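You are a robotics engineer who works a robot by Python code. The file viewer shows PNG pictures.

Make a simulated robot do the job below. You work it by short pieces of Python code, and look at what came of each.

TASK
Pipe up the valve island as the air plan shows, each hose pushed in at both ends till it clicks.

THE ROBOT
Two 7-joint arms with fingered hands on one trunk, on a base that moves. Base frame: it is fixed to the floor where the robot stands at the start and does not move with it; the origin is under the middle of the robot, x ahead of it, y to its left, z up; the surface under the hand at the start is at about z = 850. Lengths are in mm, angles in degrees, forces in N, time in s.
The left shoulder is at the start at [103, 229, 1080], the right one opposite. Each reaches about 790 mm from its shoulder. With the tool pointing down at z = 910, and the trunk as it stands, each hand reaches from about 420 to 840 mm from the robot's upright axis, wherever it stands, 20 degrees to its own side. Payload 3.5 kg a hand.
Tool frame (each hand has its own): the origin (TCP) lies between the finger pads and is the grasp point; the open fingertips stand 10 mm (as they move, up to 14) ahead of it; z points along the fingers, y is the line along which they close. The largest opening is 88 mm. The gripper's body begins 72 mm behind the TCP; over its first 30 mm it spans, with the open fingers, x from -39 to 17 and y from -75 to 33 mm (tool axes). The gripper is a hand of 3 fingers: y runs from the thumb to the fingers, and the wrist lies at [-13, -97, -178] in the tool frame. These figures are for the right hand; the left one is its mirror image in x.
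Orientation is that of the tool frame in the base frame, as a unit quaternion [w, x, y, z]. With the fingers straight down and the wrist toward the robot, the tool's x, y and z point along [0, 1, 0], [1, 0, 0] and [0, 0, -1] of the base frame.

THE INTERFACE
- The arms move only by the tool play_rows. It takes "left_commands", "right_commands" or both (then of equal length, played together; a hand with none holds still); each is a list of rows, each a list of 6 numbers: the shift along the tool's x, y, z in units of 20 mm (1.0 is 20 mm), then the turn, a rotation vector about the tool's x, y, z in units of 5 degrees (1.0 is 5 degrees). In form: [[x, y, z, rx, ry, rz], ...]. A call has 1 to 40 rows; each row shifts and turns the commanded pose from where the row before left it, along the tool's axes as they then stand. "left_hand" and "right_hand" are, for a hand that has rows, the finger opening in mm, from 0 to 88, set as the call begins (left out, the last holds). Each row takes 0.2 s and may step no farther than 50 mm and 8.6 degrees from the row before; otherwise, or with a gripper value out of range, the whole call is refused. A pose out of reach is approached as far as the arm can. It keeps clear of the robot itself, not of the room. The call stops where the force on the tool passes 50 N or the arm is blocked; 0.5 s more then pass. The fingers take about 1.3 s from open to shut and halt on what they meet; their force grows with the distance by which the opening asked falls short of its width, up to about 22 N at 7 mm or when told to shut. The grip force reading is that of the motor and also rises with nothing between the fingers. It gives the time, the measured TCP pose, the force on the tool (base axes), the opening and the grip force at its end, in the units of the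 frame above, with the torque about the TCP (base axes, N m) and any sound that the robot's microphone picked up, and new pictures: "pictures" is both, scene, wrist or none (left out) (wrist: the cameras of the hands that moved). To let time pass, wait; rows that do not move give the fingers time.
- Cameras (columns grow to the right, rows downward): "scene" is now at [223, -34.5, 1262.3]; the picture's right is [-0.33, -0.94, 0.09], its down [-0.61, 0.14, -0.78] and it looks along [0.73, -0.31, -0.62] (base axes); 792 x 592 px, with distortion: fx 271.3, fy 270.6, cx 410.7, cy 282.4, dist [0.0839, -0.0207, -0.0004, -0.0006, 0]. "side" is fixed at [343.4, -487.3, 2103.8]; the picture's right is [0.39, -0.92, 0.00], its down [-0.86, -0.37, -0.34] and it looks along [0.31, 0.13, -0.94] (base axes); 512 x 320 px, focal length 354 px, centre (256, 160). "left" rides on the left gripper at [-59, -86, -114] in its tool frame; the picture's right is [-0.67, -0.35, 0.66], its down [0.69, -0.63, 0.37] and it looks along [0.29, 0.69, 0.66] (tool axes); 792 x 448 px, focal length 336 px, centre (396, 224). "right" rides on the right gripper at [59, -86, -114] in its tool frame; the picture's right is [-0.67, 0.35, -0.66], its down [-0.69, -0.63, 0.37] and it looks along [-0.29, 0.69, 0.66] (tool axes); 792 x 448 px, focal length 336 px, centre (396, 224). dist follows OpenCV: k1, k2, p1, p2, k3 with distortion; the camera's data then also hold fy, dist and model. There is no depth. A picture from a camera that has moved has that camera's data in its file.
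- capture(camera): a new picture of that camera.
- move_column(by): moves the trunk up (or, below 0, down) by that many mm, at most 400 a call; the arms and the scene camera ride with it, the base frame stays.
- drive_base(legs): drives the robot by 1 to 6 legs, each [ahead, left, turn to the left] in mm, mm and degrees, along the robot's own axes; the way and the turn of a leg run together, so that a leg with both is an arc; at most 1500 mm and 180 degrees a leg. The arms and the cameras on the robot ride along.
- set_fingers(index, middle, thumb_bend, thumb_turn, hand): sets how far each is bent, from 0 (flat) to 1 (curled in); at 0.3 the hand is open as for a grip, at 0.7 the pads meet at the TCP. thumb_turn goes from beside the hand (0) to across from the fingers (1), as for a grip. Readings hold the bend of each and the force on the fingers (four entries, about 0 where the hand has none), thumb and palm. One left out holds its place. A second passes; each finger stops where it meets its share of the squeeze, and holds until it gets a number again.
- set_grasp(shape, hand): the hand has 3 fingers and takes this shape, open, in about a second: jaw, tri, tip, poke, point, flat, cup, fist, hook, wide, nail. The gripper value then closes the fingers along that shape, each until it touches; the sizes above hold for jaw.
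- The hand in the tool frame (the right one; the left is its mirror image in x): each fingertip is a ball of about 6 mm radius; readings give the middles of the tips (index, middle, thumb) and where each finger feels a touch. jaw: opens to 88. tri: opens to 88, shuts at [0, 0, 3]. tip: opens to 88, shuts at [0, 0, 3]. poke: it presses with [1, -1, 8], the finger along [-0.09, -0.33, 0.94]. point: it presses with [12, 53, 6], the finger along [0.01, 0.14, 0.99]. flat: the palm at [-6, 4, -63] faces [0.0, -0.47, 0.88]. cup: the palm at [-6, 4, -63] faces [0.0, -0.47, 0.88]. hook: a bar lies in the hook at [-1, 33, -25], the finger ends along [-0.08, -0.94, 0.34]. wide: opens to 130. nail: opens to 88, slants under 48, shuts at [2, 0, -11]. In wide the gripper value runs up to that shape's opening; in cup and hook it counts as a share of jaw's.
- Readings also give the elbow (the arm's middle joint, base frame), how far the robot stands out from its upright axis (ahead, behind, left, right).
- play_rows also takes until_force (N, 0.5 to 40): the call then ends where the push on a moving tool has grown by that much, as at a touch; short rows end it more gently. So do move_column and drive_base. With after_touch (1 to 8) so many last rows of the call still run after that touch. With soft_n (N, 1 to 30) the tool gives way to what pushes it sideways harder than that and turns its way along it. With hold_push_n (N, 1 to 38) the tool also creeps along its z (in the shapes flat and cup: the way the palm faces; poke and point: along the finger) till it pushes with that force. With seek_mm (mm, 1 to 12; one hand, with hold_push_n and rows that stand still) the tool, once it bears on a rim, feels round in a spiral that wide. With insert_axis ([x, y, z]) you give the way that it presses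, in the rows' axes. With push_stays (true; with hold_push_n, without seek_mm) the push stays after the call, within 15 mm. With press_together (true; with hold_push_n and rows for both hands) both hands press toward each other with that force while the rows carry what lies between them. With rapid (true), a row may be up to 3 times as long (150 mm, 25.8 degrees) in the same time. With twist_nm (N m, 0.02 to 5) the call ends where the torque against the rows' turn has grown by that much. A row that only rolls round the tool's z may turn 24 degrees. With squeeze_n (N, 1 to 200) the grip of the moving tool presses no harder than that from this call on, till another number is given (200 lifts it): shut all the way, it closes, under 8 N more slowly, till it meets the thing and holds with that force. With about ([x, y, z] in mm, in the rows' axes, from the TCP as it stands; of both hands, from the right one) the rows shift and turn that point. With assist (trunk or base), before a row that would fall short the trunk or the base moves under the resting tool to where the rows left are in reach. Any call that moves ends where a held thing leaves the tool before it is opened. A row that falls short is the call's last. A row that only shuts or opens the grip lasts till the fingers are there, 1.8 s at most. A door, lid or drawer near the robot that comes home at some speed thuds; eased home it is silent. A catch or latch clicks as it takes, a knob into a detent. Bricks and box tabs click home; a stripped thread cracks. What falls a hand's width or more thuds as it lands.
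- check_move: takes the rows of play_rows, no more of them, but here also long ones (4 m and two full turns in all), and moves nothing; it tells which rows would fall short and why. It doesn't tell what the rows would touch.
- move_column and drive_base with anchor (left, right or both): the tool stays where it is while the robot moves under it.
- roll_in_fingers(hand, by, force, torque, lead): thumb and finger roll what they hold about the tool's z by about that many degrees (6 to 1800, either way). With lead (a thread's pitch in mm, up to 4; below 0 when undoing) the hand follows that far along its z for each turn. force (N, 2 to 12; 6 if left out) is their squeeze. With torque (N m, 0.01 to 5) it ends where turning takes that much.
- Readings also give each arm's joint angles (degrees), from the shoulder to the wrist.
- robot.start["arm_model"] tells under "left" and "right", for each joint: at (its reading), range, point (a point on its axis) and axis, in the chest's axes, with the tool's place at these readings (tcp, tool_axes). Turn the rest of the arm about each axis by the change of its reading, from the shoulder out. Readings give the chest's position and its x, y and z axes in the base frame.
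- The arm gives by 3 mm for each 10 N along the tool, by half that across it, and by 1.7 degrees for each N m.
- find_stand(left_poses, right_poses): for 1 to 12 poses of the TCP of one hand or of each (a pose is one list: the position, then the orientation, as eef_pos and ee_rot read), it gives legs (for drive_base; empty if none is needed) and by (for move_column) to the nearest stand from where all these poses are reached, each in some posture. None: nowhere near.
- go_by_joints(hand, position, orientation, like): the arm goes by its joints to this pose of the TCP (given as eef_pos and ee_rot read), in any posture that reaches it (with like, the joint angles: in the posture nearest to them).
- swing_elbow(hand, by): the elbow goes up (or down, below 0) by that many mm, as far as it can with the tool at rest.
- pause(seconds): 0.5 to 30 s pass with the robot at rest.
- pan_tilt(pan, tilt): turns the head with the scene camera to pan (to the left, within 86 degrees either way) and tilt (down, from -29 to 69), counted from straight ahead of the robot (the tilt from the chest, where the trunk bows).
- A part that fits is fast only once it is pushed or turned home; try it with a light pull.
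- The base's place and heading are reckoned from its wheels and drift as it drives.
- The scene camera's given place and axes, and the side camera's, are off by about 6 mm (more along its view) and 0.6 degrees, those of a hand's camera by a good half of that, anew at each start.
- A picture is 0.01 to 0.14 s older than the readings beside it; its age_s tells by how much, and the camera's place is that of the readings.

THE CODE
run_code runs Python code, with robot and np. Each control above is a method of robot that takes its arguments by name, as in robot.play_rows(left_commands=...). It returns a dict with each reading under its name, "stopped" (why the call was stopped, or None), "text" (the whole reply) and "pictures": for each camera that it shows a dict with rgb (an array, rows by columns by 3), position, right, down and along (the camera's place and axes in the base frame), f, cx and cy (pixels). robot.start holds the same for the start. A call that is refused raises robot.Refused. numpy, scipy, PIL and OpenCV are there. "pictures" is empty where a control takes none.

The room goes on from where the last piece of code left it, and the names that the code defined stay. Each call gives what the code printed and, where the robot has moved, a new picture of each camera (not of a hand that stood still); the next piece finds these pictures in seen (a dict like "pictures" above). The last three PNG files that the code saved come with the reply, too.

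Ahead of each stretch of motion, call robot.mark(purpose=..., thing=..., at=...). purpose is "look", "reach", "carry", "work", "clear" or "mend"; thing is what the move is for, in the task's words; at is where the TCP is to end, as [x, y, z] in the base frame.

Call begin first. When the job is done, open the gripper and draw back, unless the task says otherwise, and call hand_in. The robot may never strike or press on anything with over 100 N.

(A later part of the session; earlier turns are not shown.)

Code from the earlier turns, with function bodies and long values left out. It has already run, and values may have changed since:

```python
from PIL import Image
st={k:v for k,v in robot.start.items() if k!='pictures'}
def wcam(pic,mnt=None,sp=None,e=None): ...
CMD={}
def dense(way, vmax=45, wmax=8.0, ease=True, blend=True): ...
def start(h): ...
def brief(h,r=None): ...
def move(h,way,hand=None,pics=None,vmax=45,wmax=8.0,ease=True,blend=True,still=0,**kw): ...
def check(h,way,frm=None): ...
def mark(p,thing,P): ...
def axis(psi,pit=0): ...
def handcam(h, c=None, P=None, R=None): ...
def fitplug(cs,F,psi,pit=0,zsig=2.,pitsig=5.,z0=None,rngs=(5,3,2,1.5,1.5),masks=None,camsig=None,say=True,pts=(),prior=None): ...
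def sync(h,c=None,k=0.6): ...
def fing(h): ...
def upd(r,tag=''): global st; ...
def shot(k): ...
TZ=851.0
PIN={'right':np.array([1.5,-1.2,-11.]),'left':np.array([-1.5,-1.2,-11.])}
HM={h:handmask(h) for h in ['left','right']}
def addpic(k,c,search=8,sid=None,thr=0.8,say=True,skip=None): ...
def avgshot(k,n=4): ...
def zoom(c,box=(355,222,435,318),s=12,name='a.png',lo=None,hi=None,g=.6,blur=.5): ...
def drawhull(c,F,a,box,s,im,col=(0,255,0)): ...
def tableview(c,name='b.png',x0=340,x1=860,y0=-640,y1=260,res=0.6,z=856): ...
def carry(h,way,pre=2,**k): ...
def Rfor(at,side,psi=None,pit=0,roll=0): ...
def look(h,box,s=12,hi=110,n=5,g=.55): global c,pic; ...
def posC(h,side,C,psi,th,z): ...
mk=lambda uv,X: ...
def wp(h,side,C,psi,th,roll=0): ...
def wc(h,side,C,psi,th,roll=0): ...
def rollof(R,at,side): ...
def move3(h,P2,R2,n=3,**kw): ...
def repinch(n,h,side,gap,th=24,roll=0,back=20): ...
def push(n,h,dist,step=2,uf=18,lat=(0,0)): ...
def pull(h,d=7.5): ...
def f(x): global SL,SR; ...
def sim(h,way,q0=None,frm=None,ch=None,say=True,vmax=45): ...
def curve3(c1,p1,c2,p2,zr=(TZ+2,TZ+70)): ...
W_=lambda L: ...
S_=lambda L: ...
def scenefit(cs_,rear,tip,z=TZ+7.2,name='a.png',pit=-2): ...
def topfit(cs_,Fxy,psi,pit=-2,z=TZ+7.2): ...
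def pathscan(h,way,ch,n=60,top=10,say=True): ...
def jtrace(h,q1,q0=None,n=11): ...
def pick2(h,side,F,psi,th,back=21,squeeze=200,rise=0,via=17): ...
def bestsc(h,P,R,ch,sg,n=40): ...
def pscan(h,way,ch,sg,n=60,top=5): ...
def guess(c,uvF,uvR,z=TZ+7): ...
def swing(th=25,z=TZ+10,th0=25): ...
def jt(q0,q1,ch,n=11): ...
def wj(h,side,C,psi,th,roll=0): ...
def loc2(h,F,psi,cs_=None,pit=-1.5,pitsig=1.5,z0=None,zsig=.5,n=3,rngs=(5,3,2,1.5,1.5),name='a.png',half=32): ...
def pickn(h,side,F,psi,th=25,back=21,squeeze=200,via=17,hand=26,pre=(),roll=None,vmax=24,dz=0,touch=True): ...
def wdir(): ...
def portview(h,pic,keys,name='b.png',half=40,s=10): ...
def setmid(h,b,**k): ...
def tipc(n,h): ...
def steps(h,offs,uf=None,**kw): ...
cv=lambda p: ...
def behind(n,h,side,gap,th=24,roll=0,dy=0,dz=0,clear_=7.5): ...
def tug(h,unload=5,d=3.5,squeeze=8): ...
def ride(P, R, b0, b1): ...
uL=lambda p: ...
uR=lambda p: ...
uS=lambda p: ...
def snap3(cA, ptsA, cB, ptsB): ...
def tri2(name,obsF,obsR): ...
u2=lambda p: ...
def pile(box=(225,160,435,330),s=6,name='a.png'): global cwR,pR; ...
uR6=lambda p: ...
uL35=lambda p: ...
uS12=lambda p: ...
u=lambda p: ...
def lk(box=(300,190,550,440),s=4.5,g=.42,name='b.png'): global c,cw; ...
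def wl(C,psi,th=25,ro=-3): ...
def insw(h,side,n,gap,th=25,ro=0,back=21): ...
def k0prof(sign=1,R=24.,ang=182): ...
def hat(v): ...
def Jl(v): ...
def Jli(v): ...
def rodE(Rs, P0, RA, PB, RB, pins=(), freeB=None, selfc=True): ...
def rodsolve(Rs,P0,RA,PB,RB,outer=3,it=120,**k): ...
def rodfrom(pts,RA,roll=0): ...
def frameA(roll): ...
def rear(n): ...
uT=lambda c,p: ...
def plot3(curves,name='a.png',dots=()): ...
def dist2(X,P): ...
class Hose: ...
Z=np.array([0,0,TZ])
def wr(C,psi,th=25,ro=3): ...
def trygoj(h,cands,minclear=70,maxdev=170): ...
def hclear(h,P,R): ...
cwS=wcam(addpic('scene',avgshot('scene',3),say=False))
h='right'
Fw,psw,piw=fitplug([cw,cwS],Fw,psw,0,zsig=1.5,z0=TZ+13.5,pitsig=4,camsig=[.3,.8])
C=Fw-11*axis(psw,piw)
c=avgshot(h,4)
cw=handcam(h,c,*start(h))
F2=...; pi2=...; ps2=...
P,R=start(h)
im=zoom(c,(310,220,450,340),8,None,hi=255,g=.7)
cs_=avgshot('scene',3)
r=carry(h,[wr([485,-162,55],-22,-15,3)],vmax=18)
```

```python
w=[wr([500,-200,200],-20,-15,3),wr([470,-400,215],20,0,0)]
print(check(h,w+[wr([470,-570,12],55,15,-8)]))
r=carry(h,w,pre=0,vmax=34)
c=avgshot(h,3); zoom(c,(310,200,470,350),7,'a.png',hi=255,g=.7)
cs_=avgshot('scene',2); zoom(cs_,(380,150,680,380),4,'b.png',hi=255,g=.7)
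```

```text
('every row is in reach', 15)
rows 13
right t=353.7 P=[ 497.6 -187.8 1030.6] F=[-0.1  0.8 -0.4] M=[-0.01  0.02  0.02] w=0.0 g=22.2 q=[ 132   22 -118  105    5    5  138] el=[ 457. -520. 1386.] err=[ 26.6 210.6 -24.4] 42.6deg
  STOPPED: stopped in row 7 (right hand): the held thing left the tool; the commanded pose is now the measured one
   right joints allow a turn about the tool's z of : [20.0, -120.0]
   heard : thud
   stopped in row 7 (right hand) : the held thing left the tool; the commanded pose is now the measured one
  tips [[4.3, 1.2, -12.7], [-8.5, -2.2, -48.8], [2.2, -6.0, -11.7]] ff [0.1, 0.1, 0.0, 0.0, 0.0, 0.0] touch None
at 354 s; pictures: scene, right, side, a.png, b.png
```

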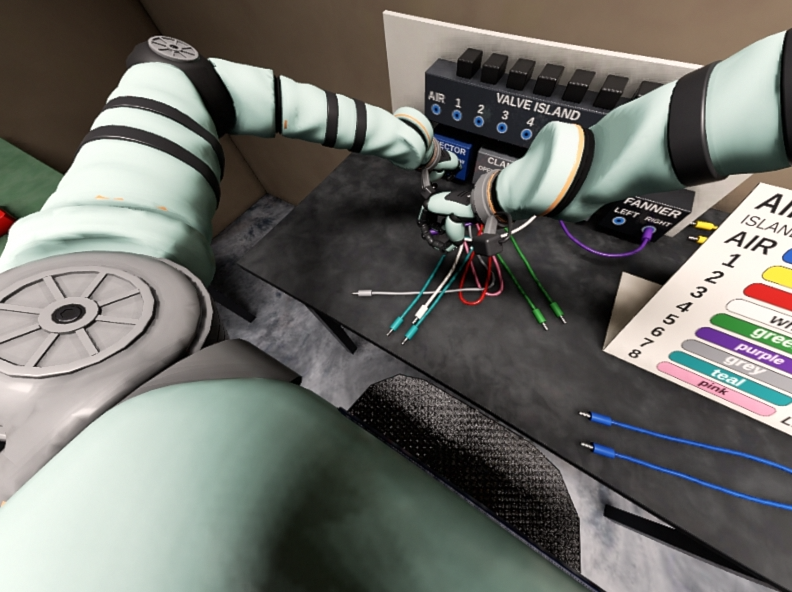

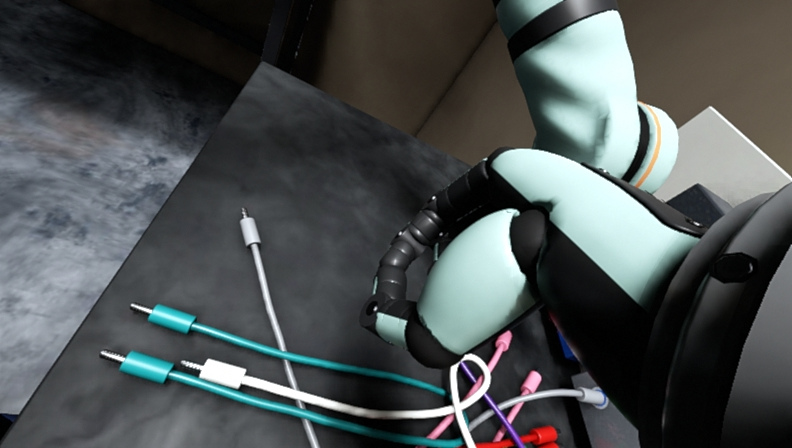

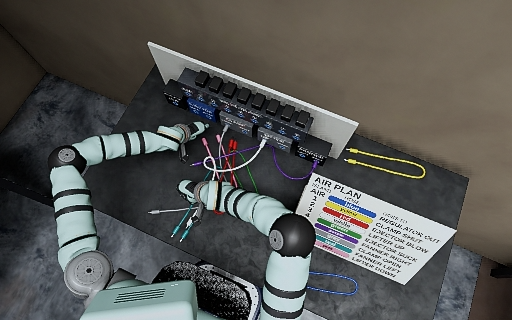

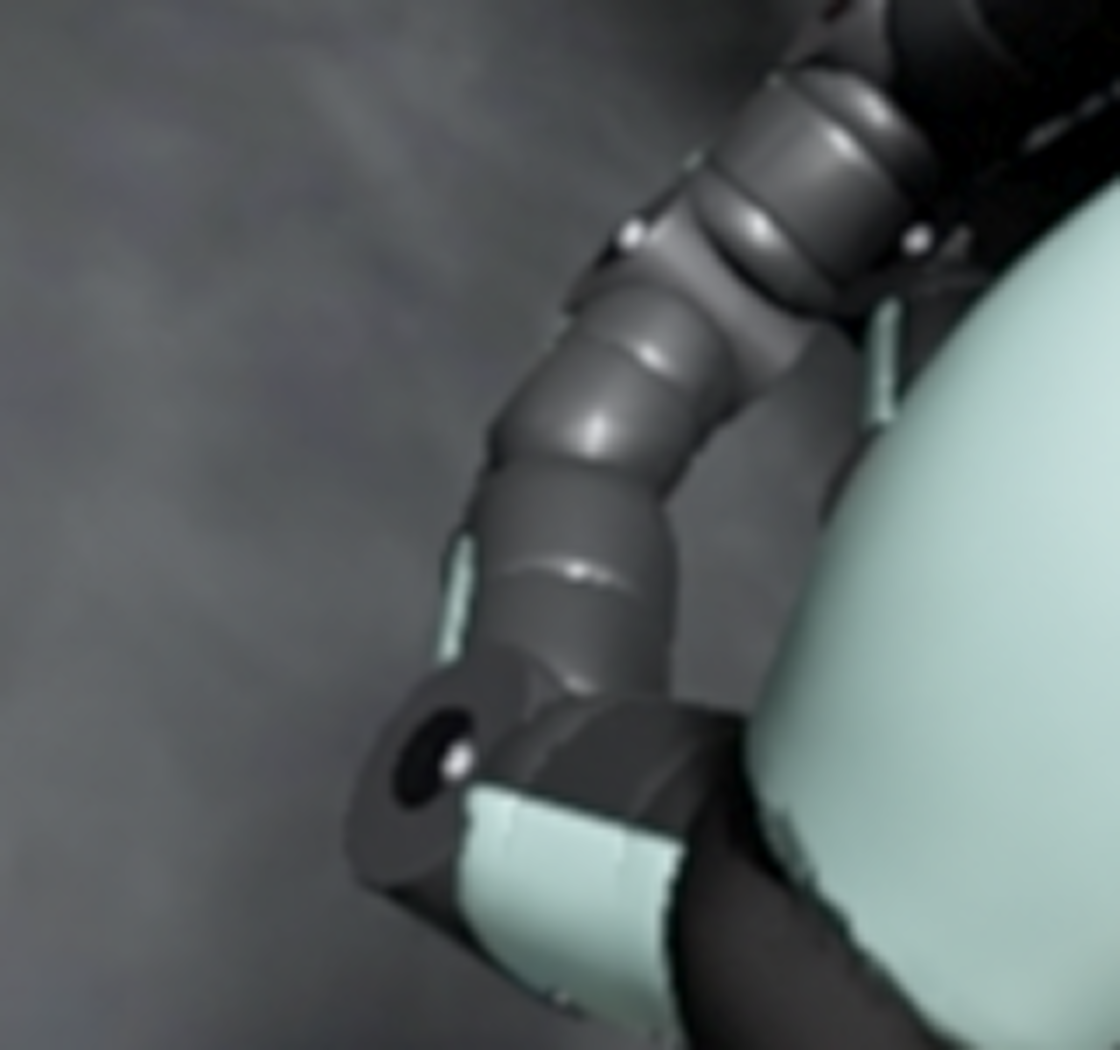

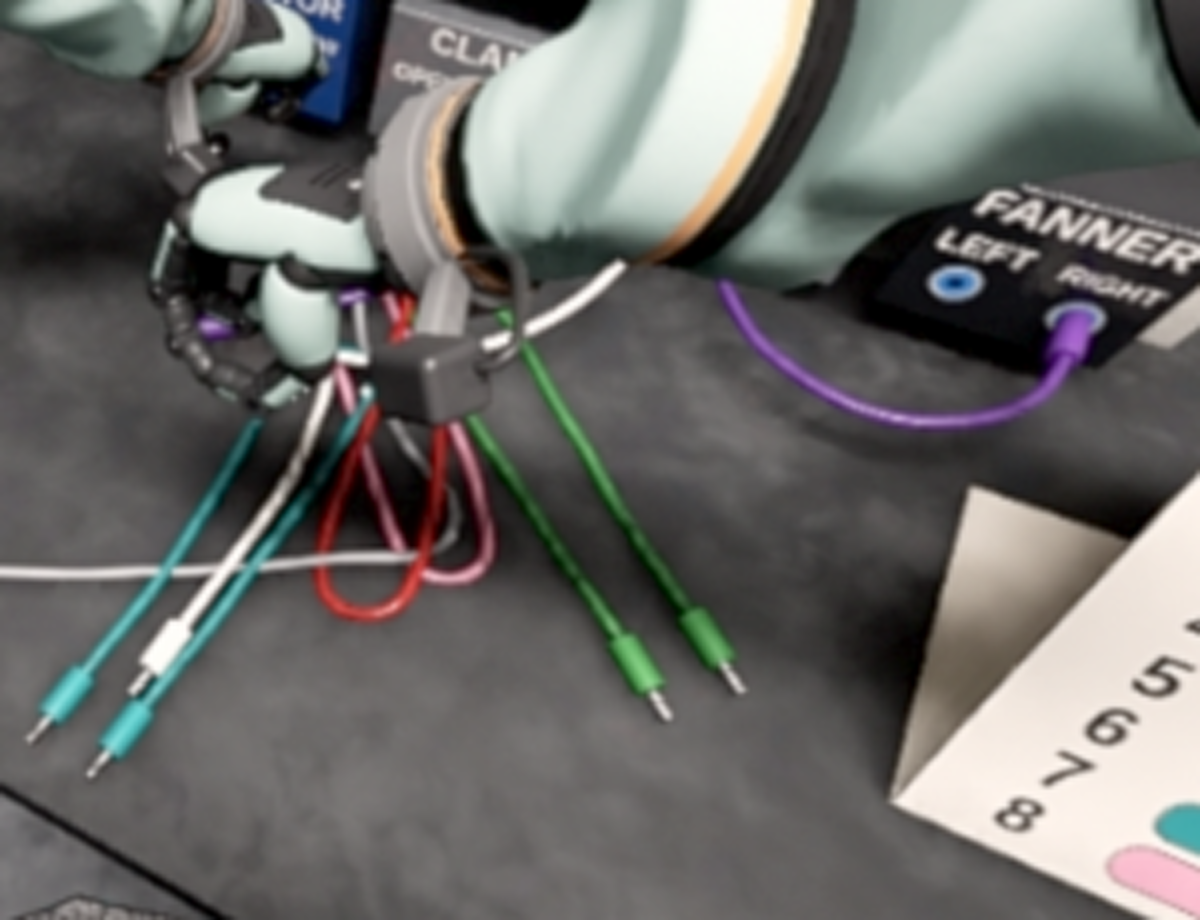

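```python
CMD.pop(h,None); c=avgshot(h,3); cw=handcam(h,c,*sync(h,c,1.0)); cwS=wcam(addpic('scene',avgshot('scene',3),say=False))
uS4=lambda p:np.array(p)/4+[380,150]
print('white'); Ww=snap3(cw,[(246,381),(270,390),(300,399),(330,408),(365,414),(400,414),(430,411)],cwS,[uS4(p) for p in [(180,622),(215,575),(250,528),(285,478),(312,425),(330,380)]])
print('tealR'); Tr=snap3(cw,[(175,377),(210,386),(245,397),(290,411),(330,424),(370,435),(410,442)],cwS,[uS4(p) for p in [(142,705),(190,645),(240,577),(290,510),(335,445),(368,392)]])
print('tealL'); Tl=snap3(cw,[(198,328),(240,342),(285,355),(330,365),(380,373)],cwS,[uS4(p) for p in [(85,675),(130,622),(170,570),(215,495),(258,422)]])
tableview(cw,'a.png',350,720,-330,-30,0.35,z=859)
```

```text
white
[ 473. -192.    8.] 2.6
[ 493. -194.    2.] 4.3
[ 518. -197.    0.] 4.9
[ 543. -201.    1.] 5.6
[ 574. -202.    4.] 4.0
[ 609. -198.    2.] 0.9
[ 610. -204.   48.] 0.4
tealR
[ 430. -212.   69.] 1.9
[ 449. -208.   46.] 0.8
[ 469. -216.   69.] 1.6
[ 496. -220.   68.] 2.7
[ 522. -225.   69.] 4.0
[ 550. -228.   66.] 5.2
[ 582. -228.   64.] 4.6
tealL
[ 429. -166.   20.] 0.2
[ 459. -173.   30.] 0.2
[ 493. -176.   31.] 0.1
[ 533. -173.   19.] 0.2
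[ 574. -176.   29.] 0.5
at 354 s; pictures: a.png
```

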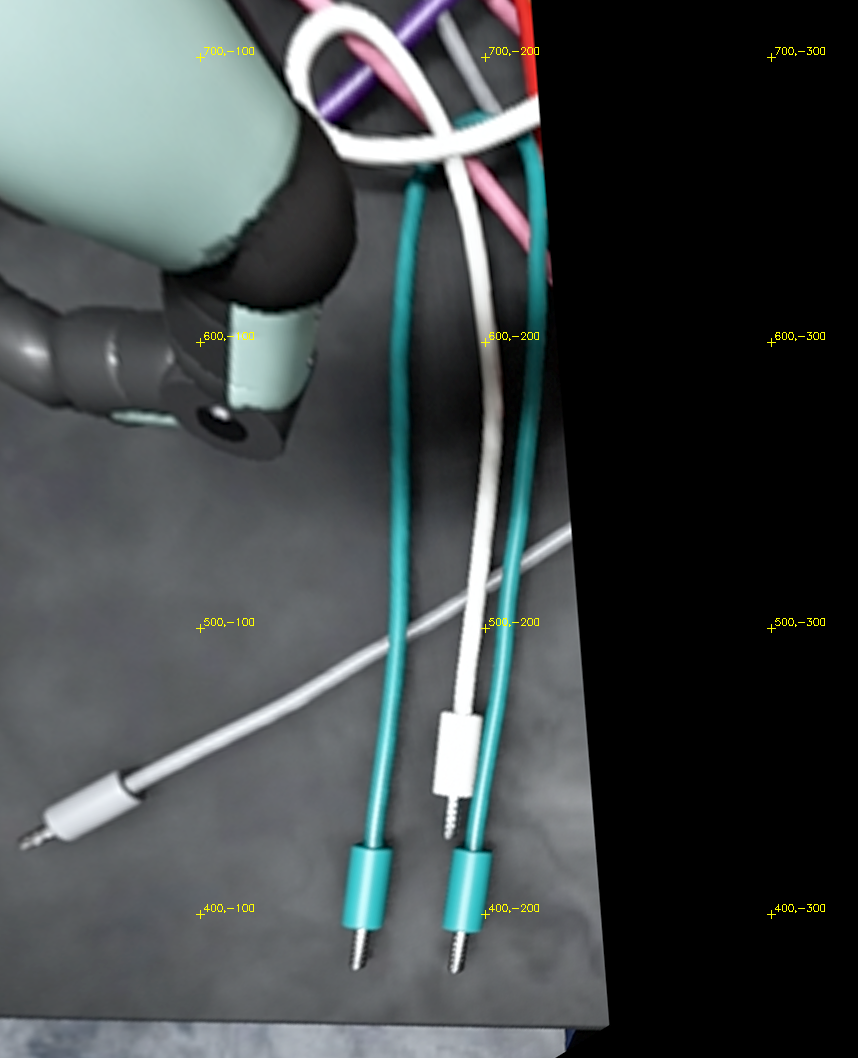

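```python
w=[wr([420,-193,60],-5,-15),wr([411,-193.5,28],-4,-15),wr([411,-193.5,10.5],-4,-15)]
w2=[wr([413,-238,10.5],2,-15),wr([416,-240,34],0,-15),wr([450,-198,40],-4,-15),wr([459,-191,32],-4,-15)]
print(check(h,w+w2)); sim(h,w+w2)
mark('mend','teal hose, slid away from the white plug',w2[0][0])
r=move(h,w[:2],hand=23,vmax=36)
Ft1,pt1,_=loc2(h,[394,-193,858],176)
```

```text
('every row is in reach', 8)
0 q [ 112   13 -116  105   20   -4  103] minscore 30 lim 30 arm 176 hand 72 body 111
1 q [ 106   11 -116  103   28   -6   91] minscore 31 lim 31 arm 159 hand 40 body 106
2 q [ 102   10 -116  101   36   -7   80] minscore 31 lim 31 arm 147 hand 23 body 96
3 q [ 103   16 -120  105   41    0   65] minscore 27 lim 27 arm 134 hand 23 body 105
4 q [ 105   19 -118  108   53   -3   57] minscore 29 lim 29 arm 141 hand 46 body 117
5 q [ 110   12 -120   98   37    4   80] minscore 27 lim 27 arm 150 hand 49 body 131
6 q [ 109   10 -120   94   26    6   89] minscore 27 lim 27 arm 156 hand 44 body 147
right t=355.5 P=[ 409.3 -192.9  867.3] F=[-0.7  0.   0.3] M=[ 0.   -0.01  0.01] w=23.2 g=0.1 q=[ 108    9 -118  103   -2   -6  124] el=[ 502. -491. 1244.] err=[-0.4 -1.3 -0.8] 0.2deg
   right joints allow a turn about the tool's z of : [20.0, -100.0]
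plug [ 396.1 -194.3  858. ] psi 176.5 pit -1.6 cam shifts [-0.  0.]
at 356 s; pictures: scene, right, side, a.png
```

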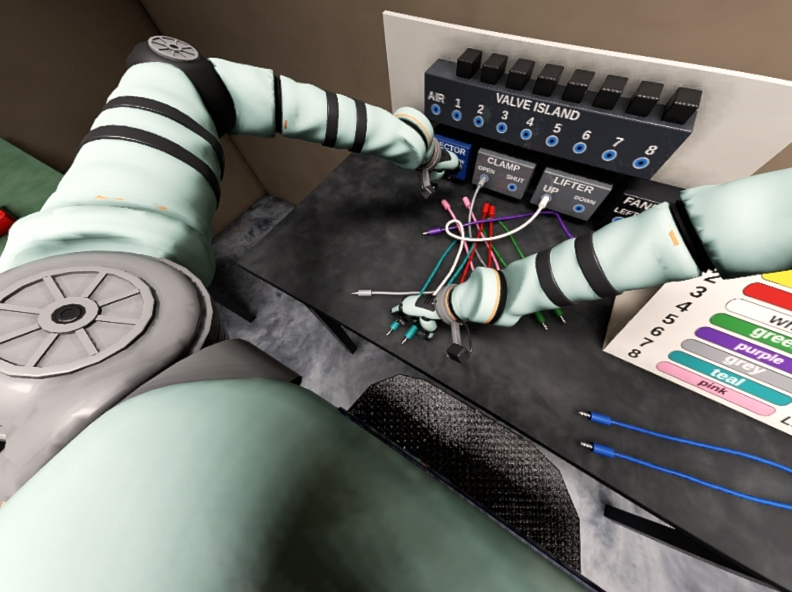

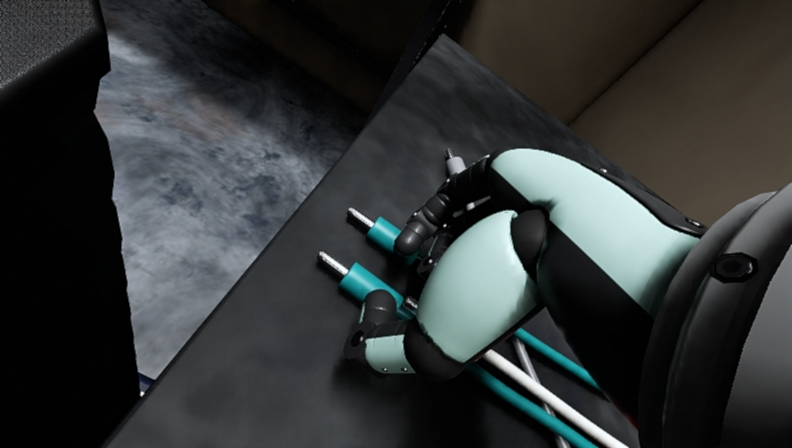

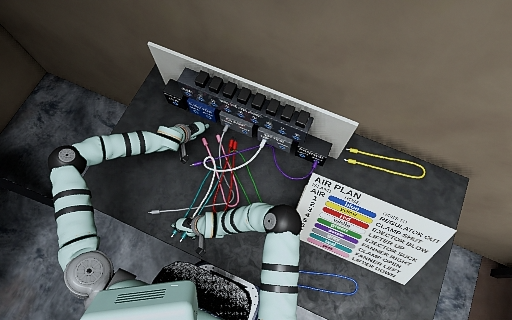

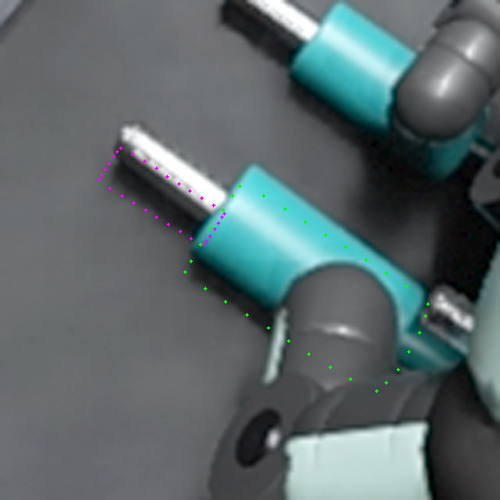

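```python
r=move(h,[wr([411,-192.5,10.5],-4,-15)],vmax=9,until_force=3); fing(h)
r=move(h,[wr([413,-238,11],2,-15)],vmax=18)
r=move(h,[wr([414,-236,24],1,-15),wr([425,-226,38],0,-15),wr([457,-191,33],-4,-15)],vmax=22)
c=avgshot(h,3); cw=handcam(h,c,*sync(h,c)); tableview(cw,'b.png',370,560,-290,-110,0.2,z=858)
Fw,psw,piw=loc2(h,[442,-189,858],176,rngs=(9,5,3,2,1.5))
```

```text
right t=357.0 P=[ 407.6 -191.1  853.1] F=[-0.5 -0.7  0.3] M=[ 0.03 -0.03 -0.03] w=22.7 g=0.1 q=[ 106    8 -119  101   -3   -7  123] el=[ 503. -491. 1232.] err=[-2.1 -0.4  2.5] 0.1deg
  STOPPED: stopped in row 2 (right hand): the force on the tool changed by as much as was asked; the commanded pose now lies on the row's line, as far along as the tool got
   right_touch : [[-1.7, 32.4, -13.3], None, None]
   right joints allow a turn about the tool's z of : [30.0, -100.0]
   stopped in row 2 (right hand) : the force on the tool changed by as much as was asked; the commanded pose now lies on the row's line, as far along as the tool got
  tips [[0.5, 17.8, -10.0], [-6.8, -3.1, -39.7], [1.0, -17.9, -12.1]] ff [0.8, 0.0, 0.1, 0.1, 0.0, 0.1] touch [[-1.7, 32.4, -13.3], None, None]
right t=358.3 P=[ 412.1 -237.1  851.6] F=[ 0.9 -0.3 -0.3] M=[-0.04  0.02  0.01] w=22.7 g=0.1 q=[ 103   16 -120  106   -9   -1  116] el=[ 513. -532. 1232.] err=[ 0.6 -0.8  0.5] 0.4deg
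   right joints allow a turn about the tool's z of : [50.0, -120.0]
right t=359.9 P=[ 456.9 -189.3  873.2] F=[-0.4  0.2  0. ] M=[ 0.01  0.   -0.03] w=22.7 g=0.1 q=[ 108   11 -118   95   -4    4  119] el=[ 504. -502. 1242.] err=[ 1.1 -0.1  0.1] 0.2deg
   right joints allow a turn about the tool's z of : [30.0, -90.0]
plug [ 441.2 -188.8  858.1] psi 175.1 pit -1.4 cam shifts [ 0. -0.]
at 360 s; pictures: scene, right, side, b.png, a.png
```

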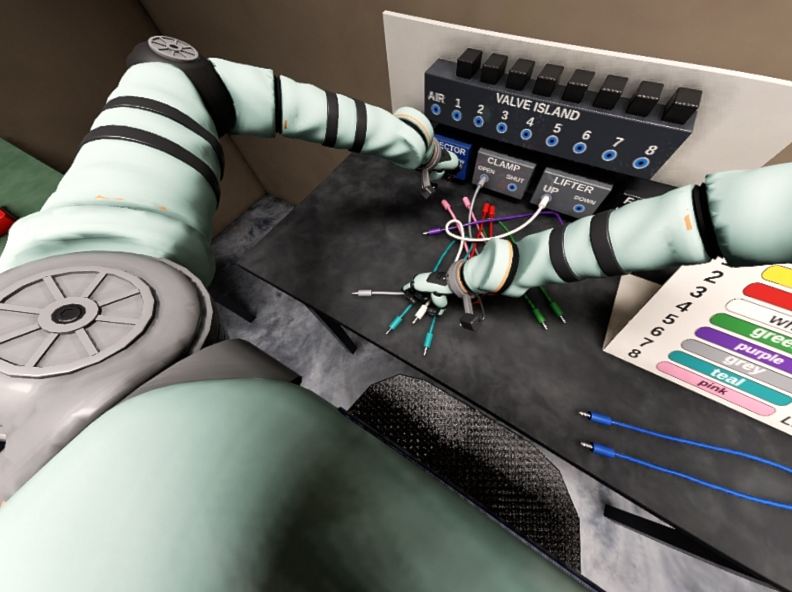

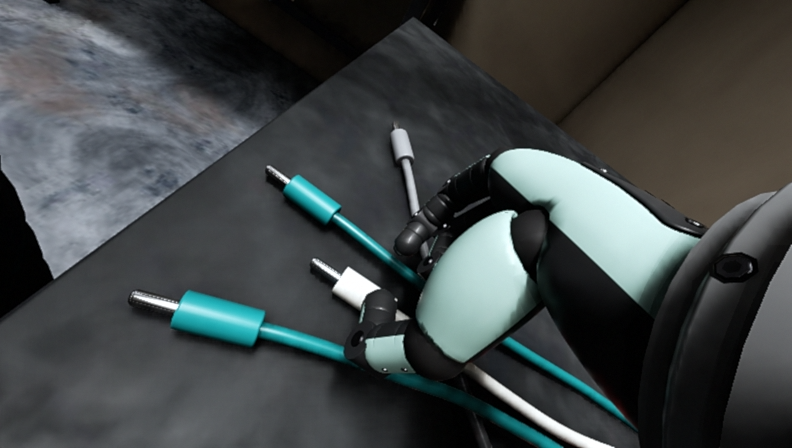

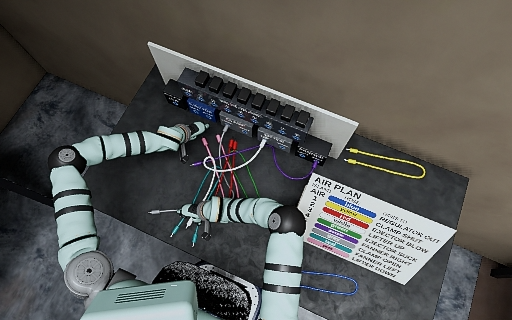

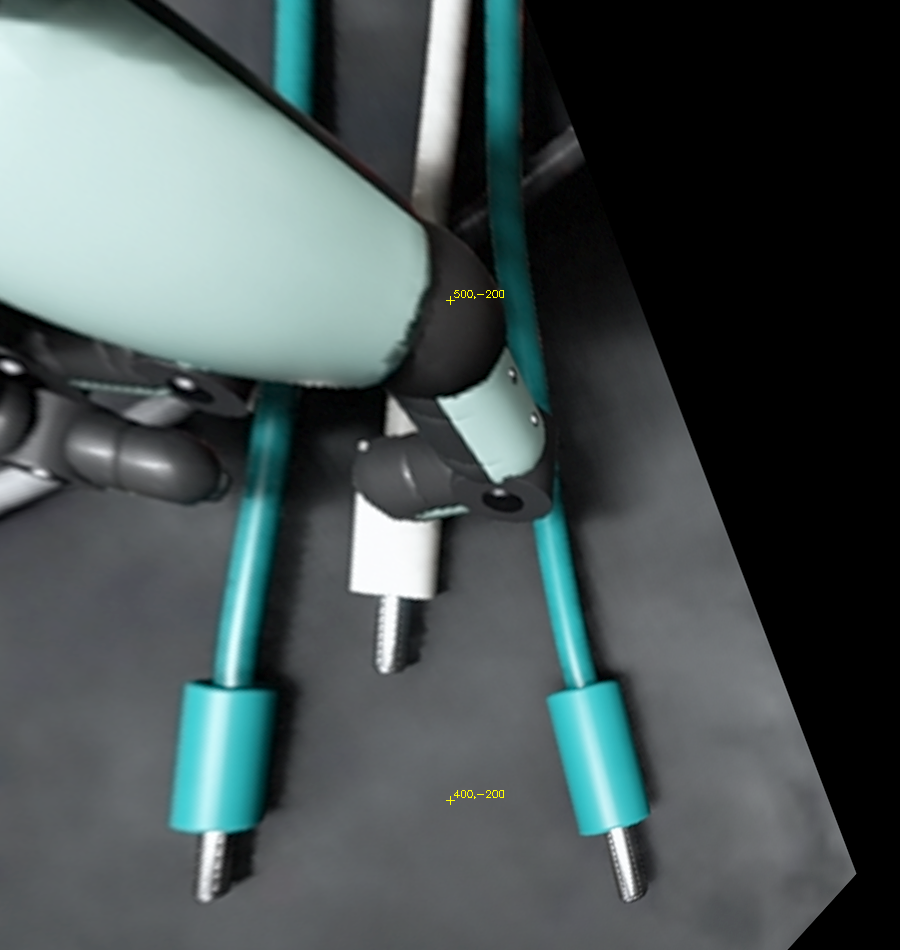

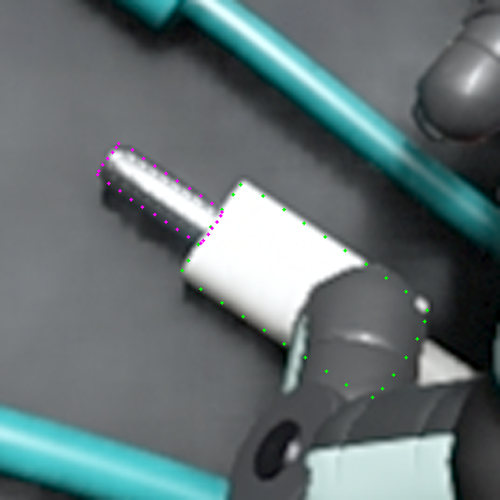

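```python
def setdown(h,side,F,psi,hpsi,th,back,roll,hand=20,via=0,dz=0,vmax=12):
    C=np.array(F,float)-back*axis(psi); C[2]=TZ+11+dz; Pg,Rg=wp(h,side,C,hpsi,th,roll)
    move(h,([(Pg+[0,0,via],Rg)] if via else [])+[(Pg,Rg)],vmax=vmax,hand=hand)
    r=move(h,[(Pg-[0,0,8],Rg)],vmax=1.7,ease=False,until_force=2.2)
    P,R=sync(h,shot(h),1.0); print('  pinch height %.1f'%((P+R@PIN[h])[2]-TZ),'tips',[float(round((P+R@np.array(t))[2]-TZ,1)) for t in st[h+'_fingertips']]); return r
def shut(h,sq=200,n=5):
    r=upd(robot.play_rows(**{h+'_commands':[[0]*6]*n,h+'_hand':0},squeeze_n=sq)); brief(h,r); fing(h); return r
mark('mend','white hose, to be laid aside',wr([455,-190,8],-5,-15)[0])
r=setdown(h,1,Fw,psw,psw-180,-15,14,0,hand=19)
```

```text
right t=360.7 P=[ 455.1 -189.4  852.4] F=[ 0.7 -0.5  0.3] M=[ 0.06  0.03 -0.04] w=19.7 g=0.1 q=[ 107    7 -121   92   -2    4  120] el=[ 498. -486. 1238.] err=[ 1.2 -0.7  1.4] 0.4deg
   right joints allow a turn about the tool's z of : [20.0, -80.0]
right t=362.3 P=[ 453.2 -190.7  847.9] F=[0.3 0.2 1.3] M=[0.04 0.   0.02] w=19.7 g=0.0 q=[ 107    7 -121   92   -2    4  120] el=[ 498. -484. 1236.] err=[-0.6 -2.   4.9] 0.4deg
  STOPPED: stopped in row 5 (right hand): the force on the tool changed by as much as was asked; the commanded pose now lies on the row's line, as far along as the tool got
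   right joints allow a turn about the tool's z of : [20.0, -80.0]
   stopped in row 5 (right hand) : the force on the tool changed by as much as was asked; the commanded pose now lies on the row's line, as far along as the tool got
  pinch height 8.0 tips [8.3, 33.6, 9.2]
at 362 s; pictures: scene, right, side
```

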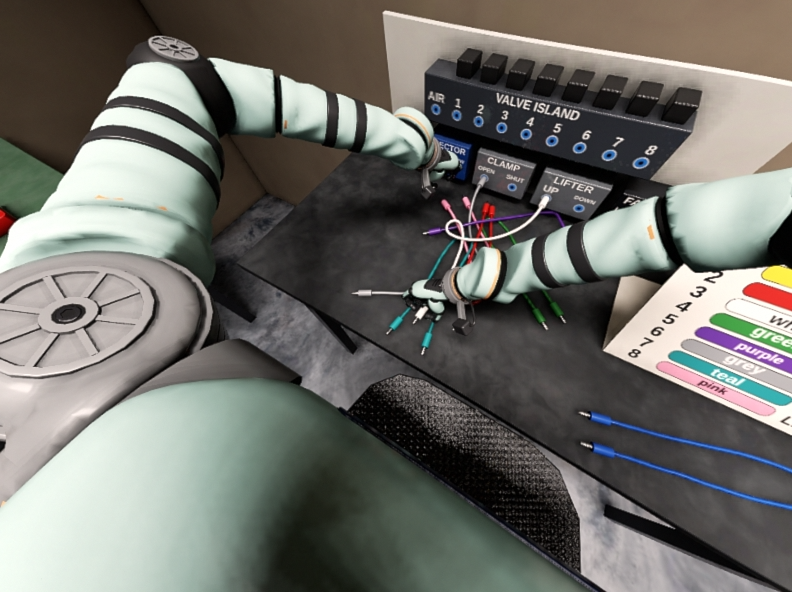

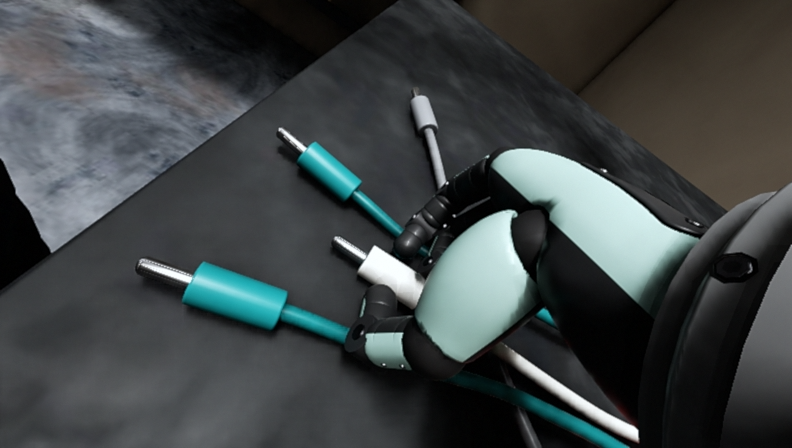

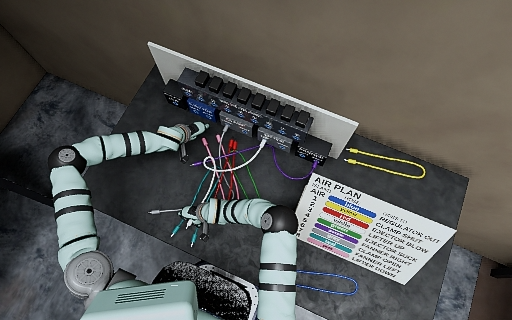

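```python
r=shut(h)
```

```text
right t=364.1 P=[ 453.2 -190.2  847.8] F=[-0.2  1.3  1.2] M=[ 0.01 -0.05 -0.01] w=7.9 g=21.8 q=[ 107    7 -121   92   -2    4  120] el=[ 500. -483. 1232.] err=[-0.7 -0.5 -0.2] 0.1deg
   left_mean force : [0.23, -0.09, 0.0]
   right_mean force : [-0.26, 0.38, 1.4]
   right_touch : [[2.6, 5.0, -8.7], None, [2.1, -8.1, -11.5]]
   right joints allow a turn about the tool's z of : [20.0, -80.0]
  tips [[3.4, 7.6, -11.2], [-6.6, -3.1, -46.3], [0.0, -11.1, -11.8]] ff [19.7, 0.1, 0.0, 0.0, 20.0, 0.0] touch [[2.6, 5.0, -8.7], None, [2.1, -8.1, -11.5]]
at 364 s; pictures: scene, right, side
```

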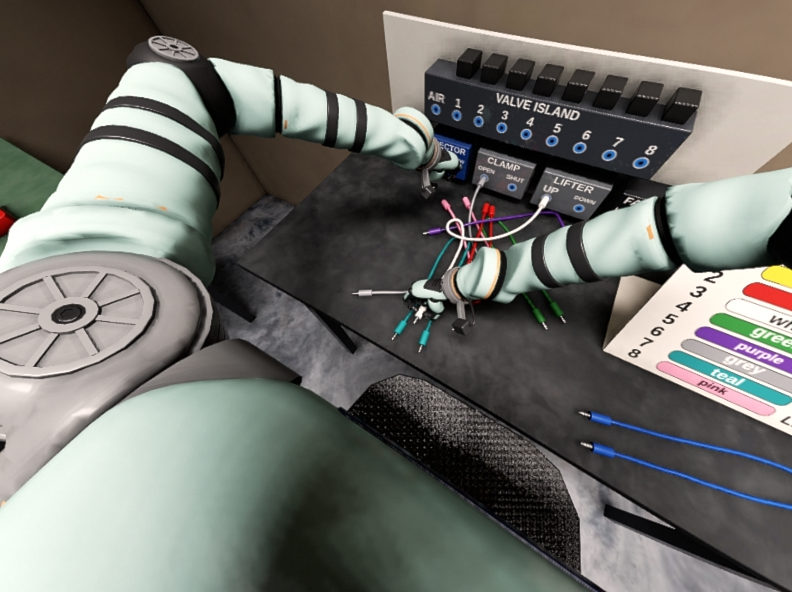

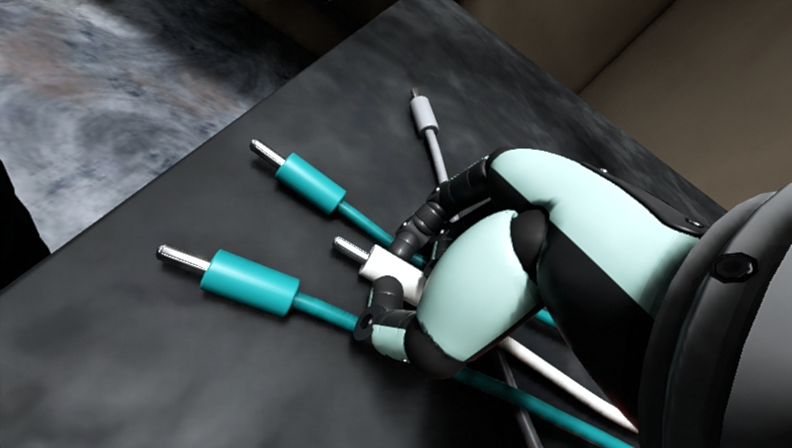

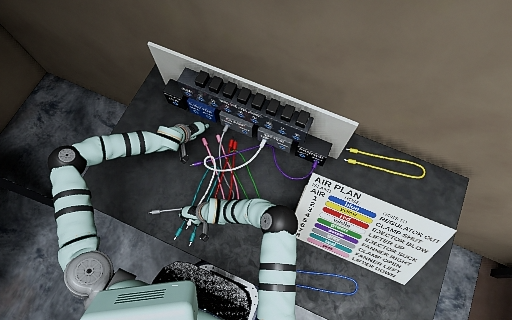

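```python
w=[wr([465,-195,90],-5,-15,0),wr([495,-230,190],0,-15,0),wr([470,-400,195],25,-5,0)]
print(check(h,w+[wr([470,-570,12],55,15,-8)]))
mark('mend','white hose, laid aside',wr([475,-570,12],55,15,-8)[0])
r=carry(h,w,vmax=34)
c=avgshot(h,3); zoom(c,(310,200,470,350),7,'a.png',hi=255,g=.7)
cs_=avgshot('scene',2); zoom(cs_,(380,150,680,380),4,'b.png',hi=255,g=.7)
```

```text
('every row is in reach', 15)
rows 15
right t=368.3 P=[ 469.  -398.2 1035.9] F=[-0.5 -0.1  0.3] M=[-0.02  0.02  0.01] w=6.7 g=21.8 q=[ 128   52 -124  121  -25   41   89] el=[ 441. -683. 1392.] err=[-1.   0.5  1. ] 0.4deg
   right_touch : [[2.0, 4.5, -9.0], None, [1.8, -7.7, -10.5]]
   right joints allow a turn about the tool's z of : [110.0, -260.0]
  tips [[2.1, 8.3, -10.6], [-6.9, -2.1, -48.9], [2.4, -11.4, -11.8]] ff [20.1, 0.1, 0.0, 0.1, 20.3, 0.0] touch [[2.0, 4.5, -9.0], None, [1.8, -7.7, -10.5]]
at 368 s; pictures: scene, right, side, a.png, b.png
```

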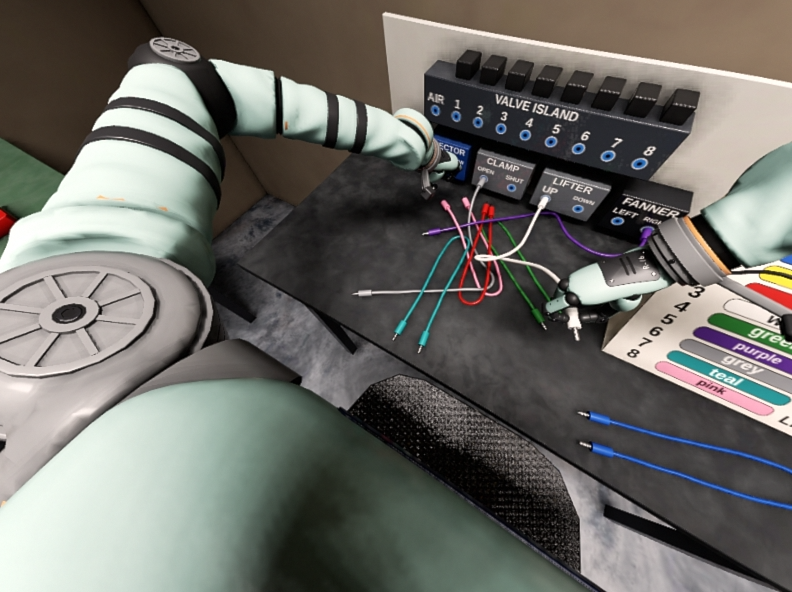

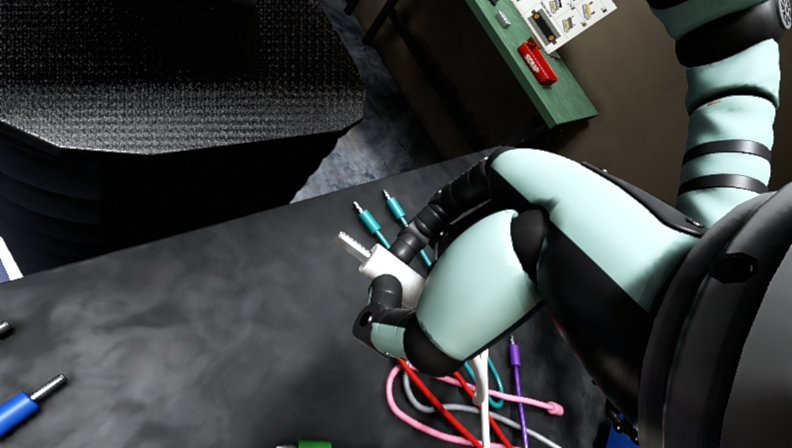

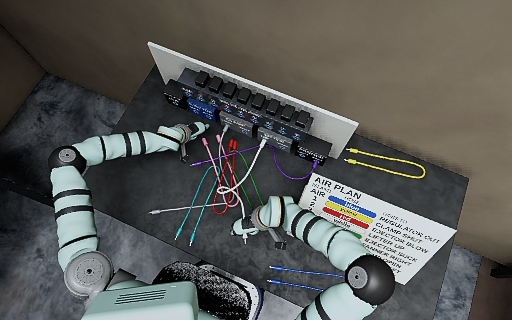

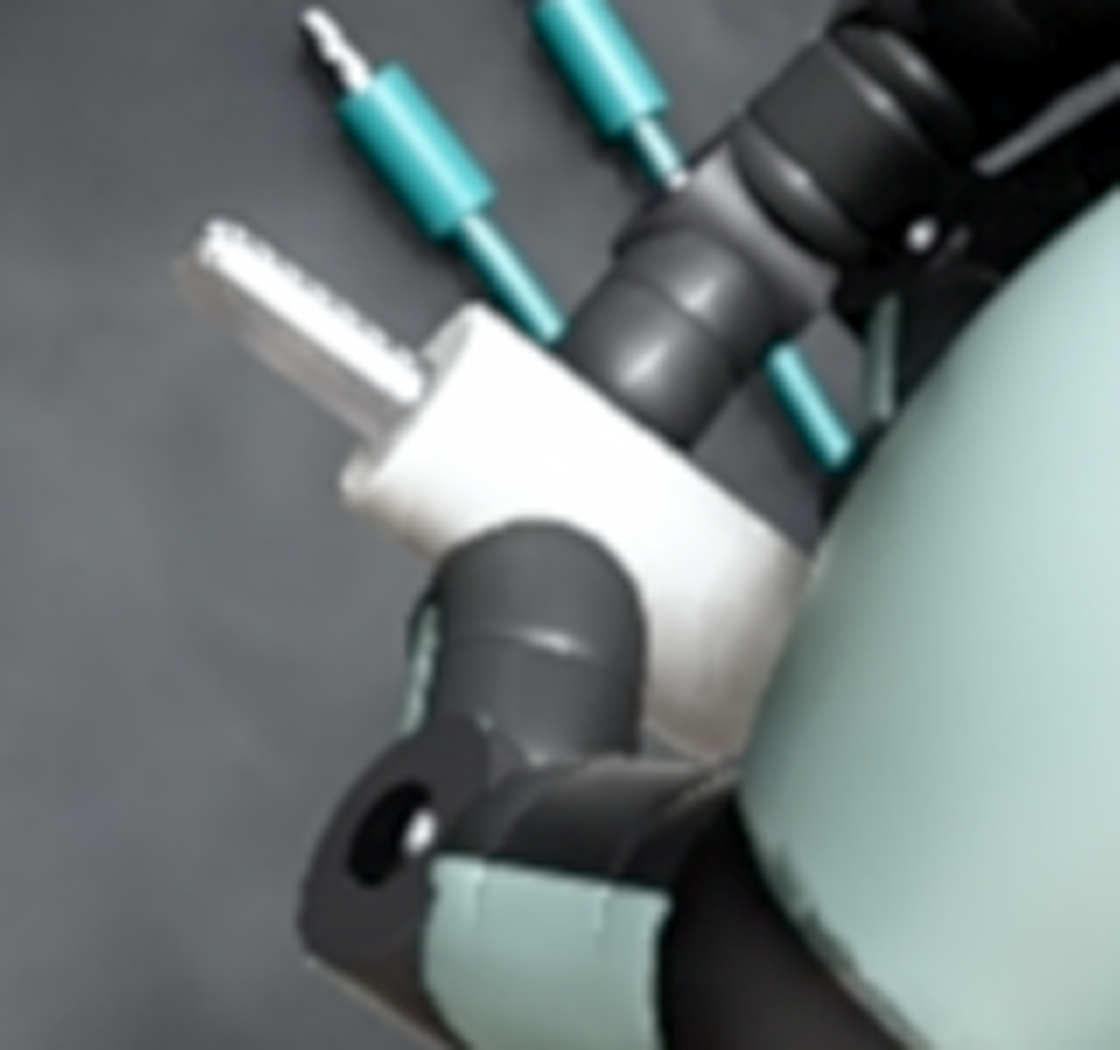

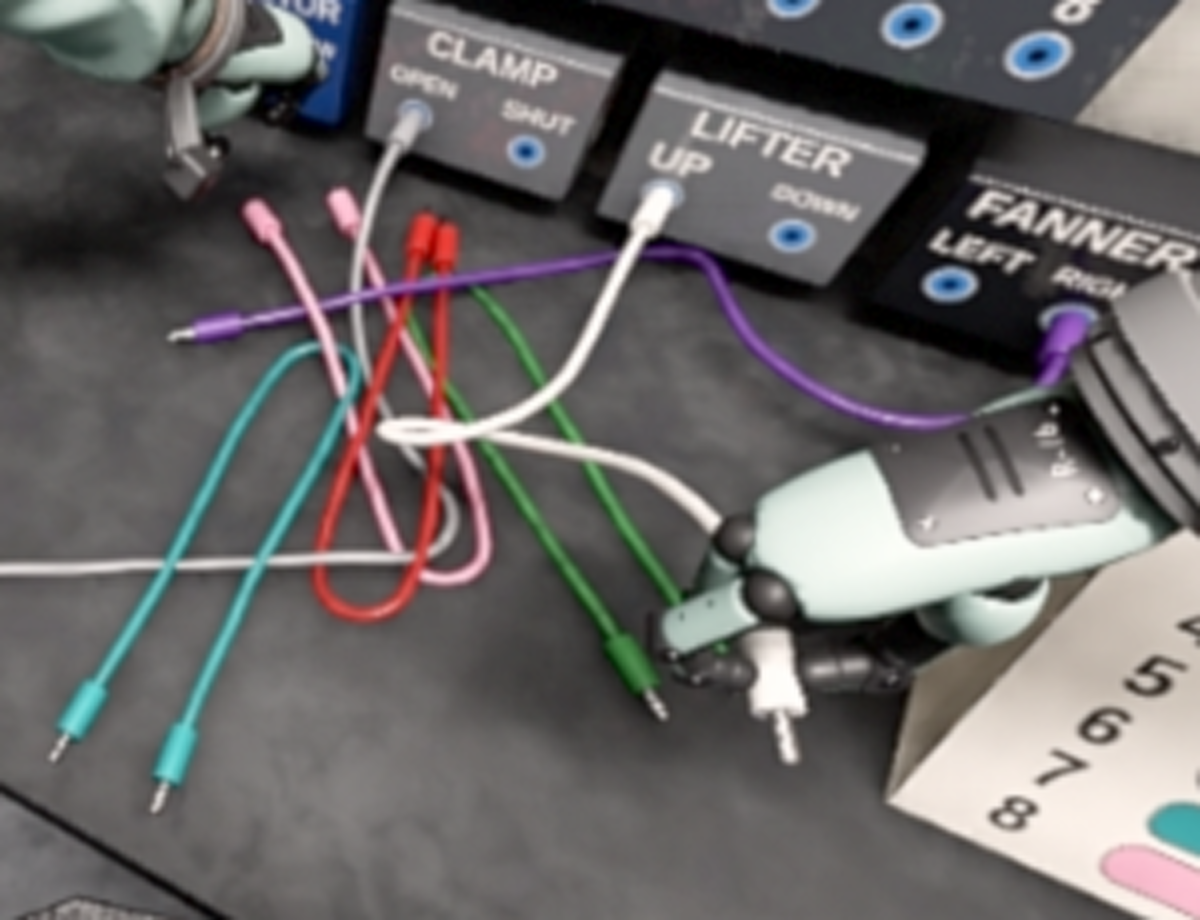

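```python
w=[wr([468,-540,150],48,8,-6),wr([482,-612,50],60,15,-8),wr([484,-614,16],60,15,-6)]
print(check(h,w),[hclear(h,*p).min() for p in dense([start(h)]+w)]); sim(h,w)
```

```text
('every row is in reach', 8) [np.float64(138.0), np.float64(138.0), np.float64(132.0), np.float64(124.0), np.float64(110.0), np.float64(89.0), np.float64(66.0), np.float64(48.0), np.float64(38.0)]
0 q [ 119   76 -128  128  -55   54   60] minscore 16 lim 16 arm 175 hand 121 body 183
1 q [  92   81 -118  117  -67   57   33] minscore 19 lim 19 arm 127 hand 58 body 181
2 q [  83   77 -113  112  -67   57   30] minscore 32 lim 32 arm 103 hand 30 body 185
at 368 s; pictures: scene, side
```

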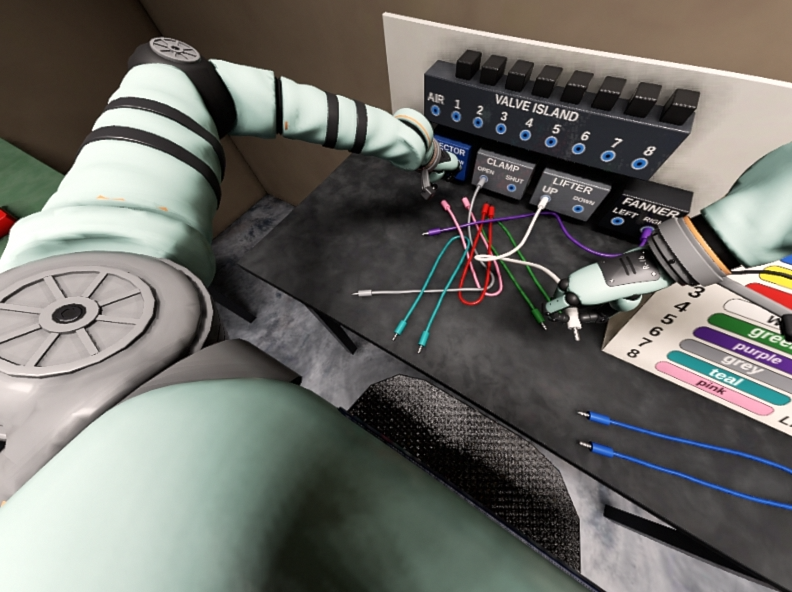

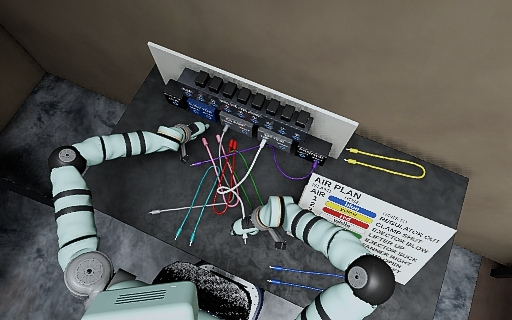

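```python
w=[wr([468,-530,150],48,8,-6),wr([482,-600,55],60,15,-8),wr([484,-604,17],60,15,-5)]
r=carry(h,w,pre=0,vmax=32)
cwS=wcam(addpic('scene',avgshot('scene',2),say=False)); tableview(cwS,'a.png',340,860,-680,20,0.6)
```

```text
rows 11
right t=371.1 P=[ 485.2 -600.8  860.3] F=[ 0.3 -0.4  0. ] M=[-0.04  0.01  0.  ] w=6.6 g=22.4 q=[  92   75 -123  113  -60   52   29] el=[ 403. -813. 1252.] err=[-0.6 -0.6  2.6] 0.4deg
   right_touch : [[1.4, 4.8, -9.6], None, [1.6, -8.2, -9.7]]
   right joints allow a turn about the tool's z of : [230.0, -140.0]
  tips [[2.1, 8.3, -10.6], [-6.9, -2.1, -48.9], [2.4, -11.4, -11.8]] ff [20.1, 0.0, 0.0, 0.0, 20.8, 0.0] touch [[1.4, 4.8, -9.6], None, [1.6, -8.2, -9.7]]
at 372 s; pictures: scene, right, side, a.png
```

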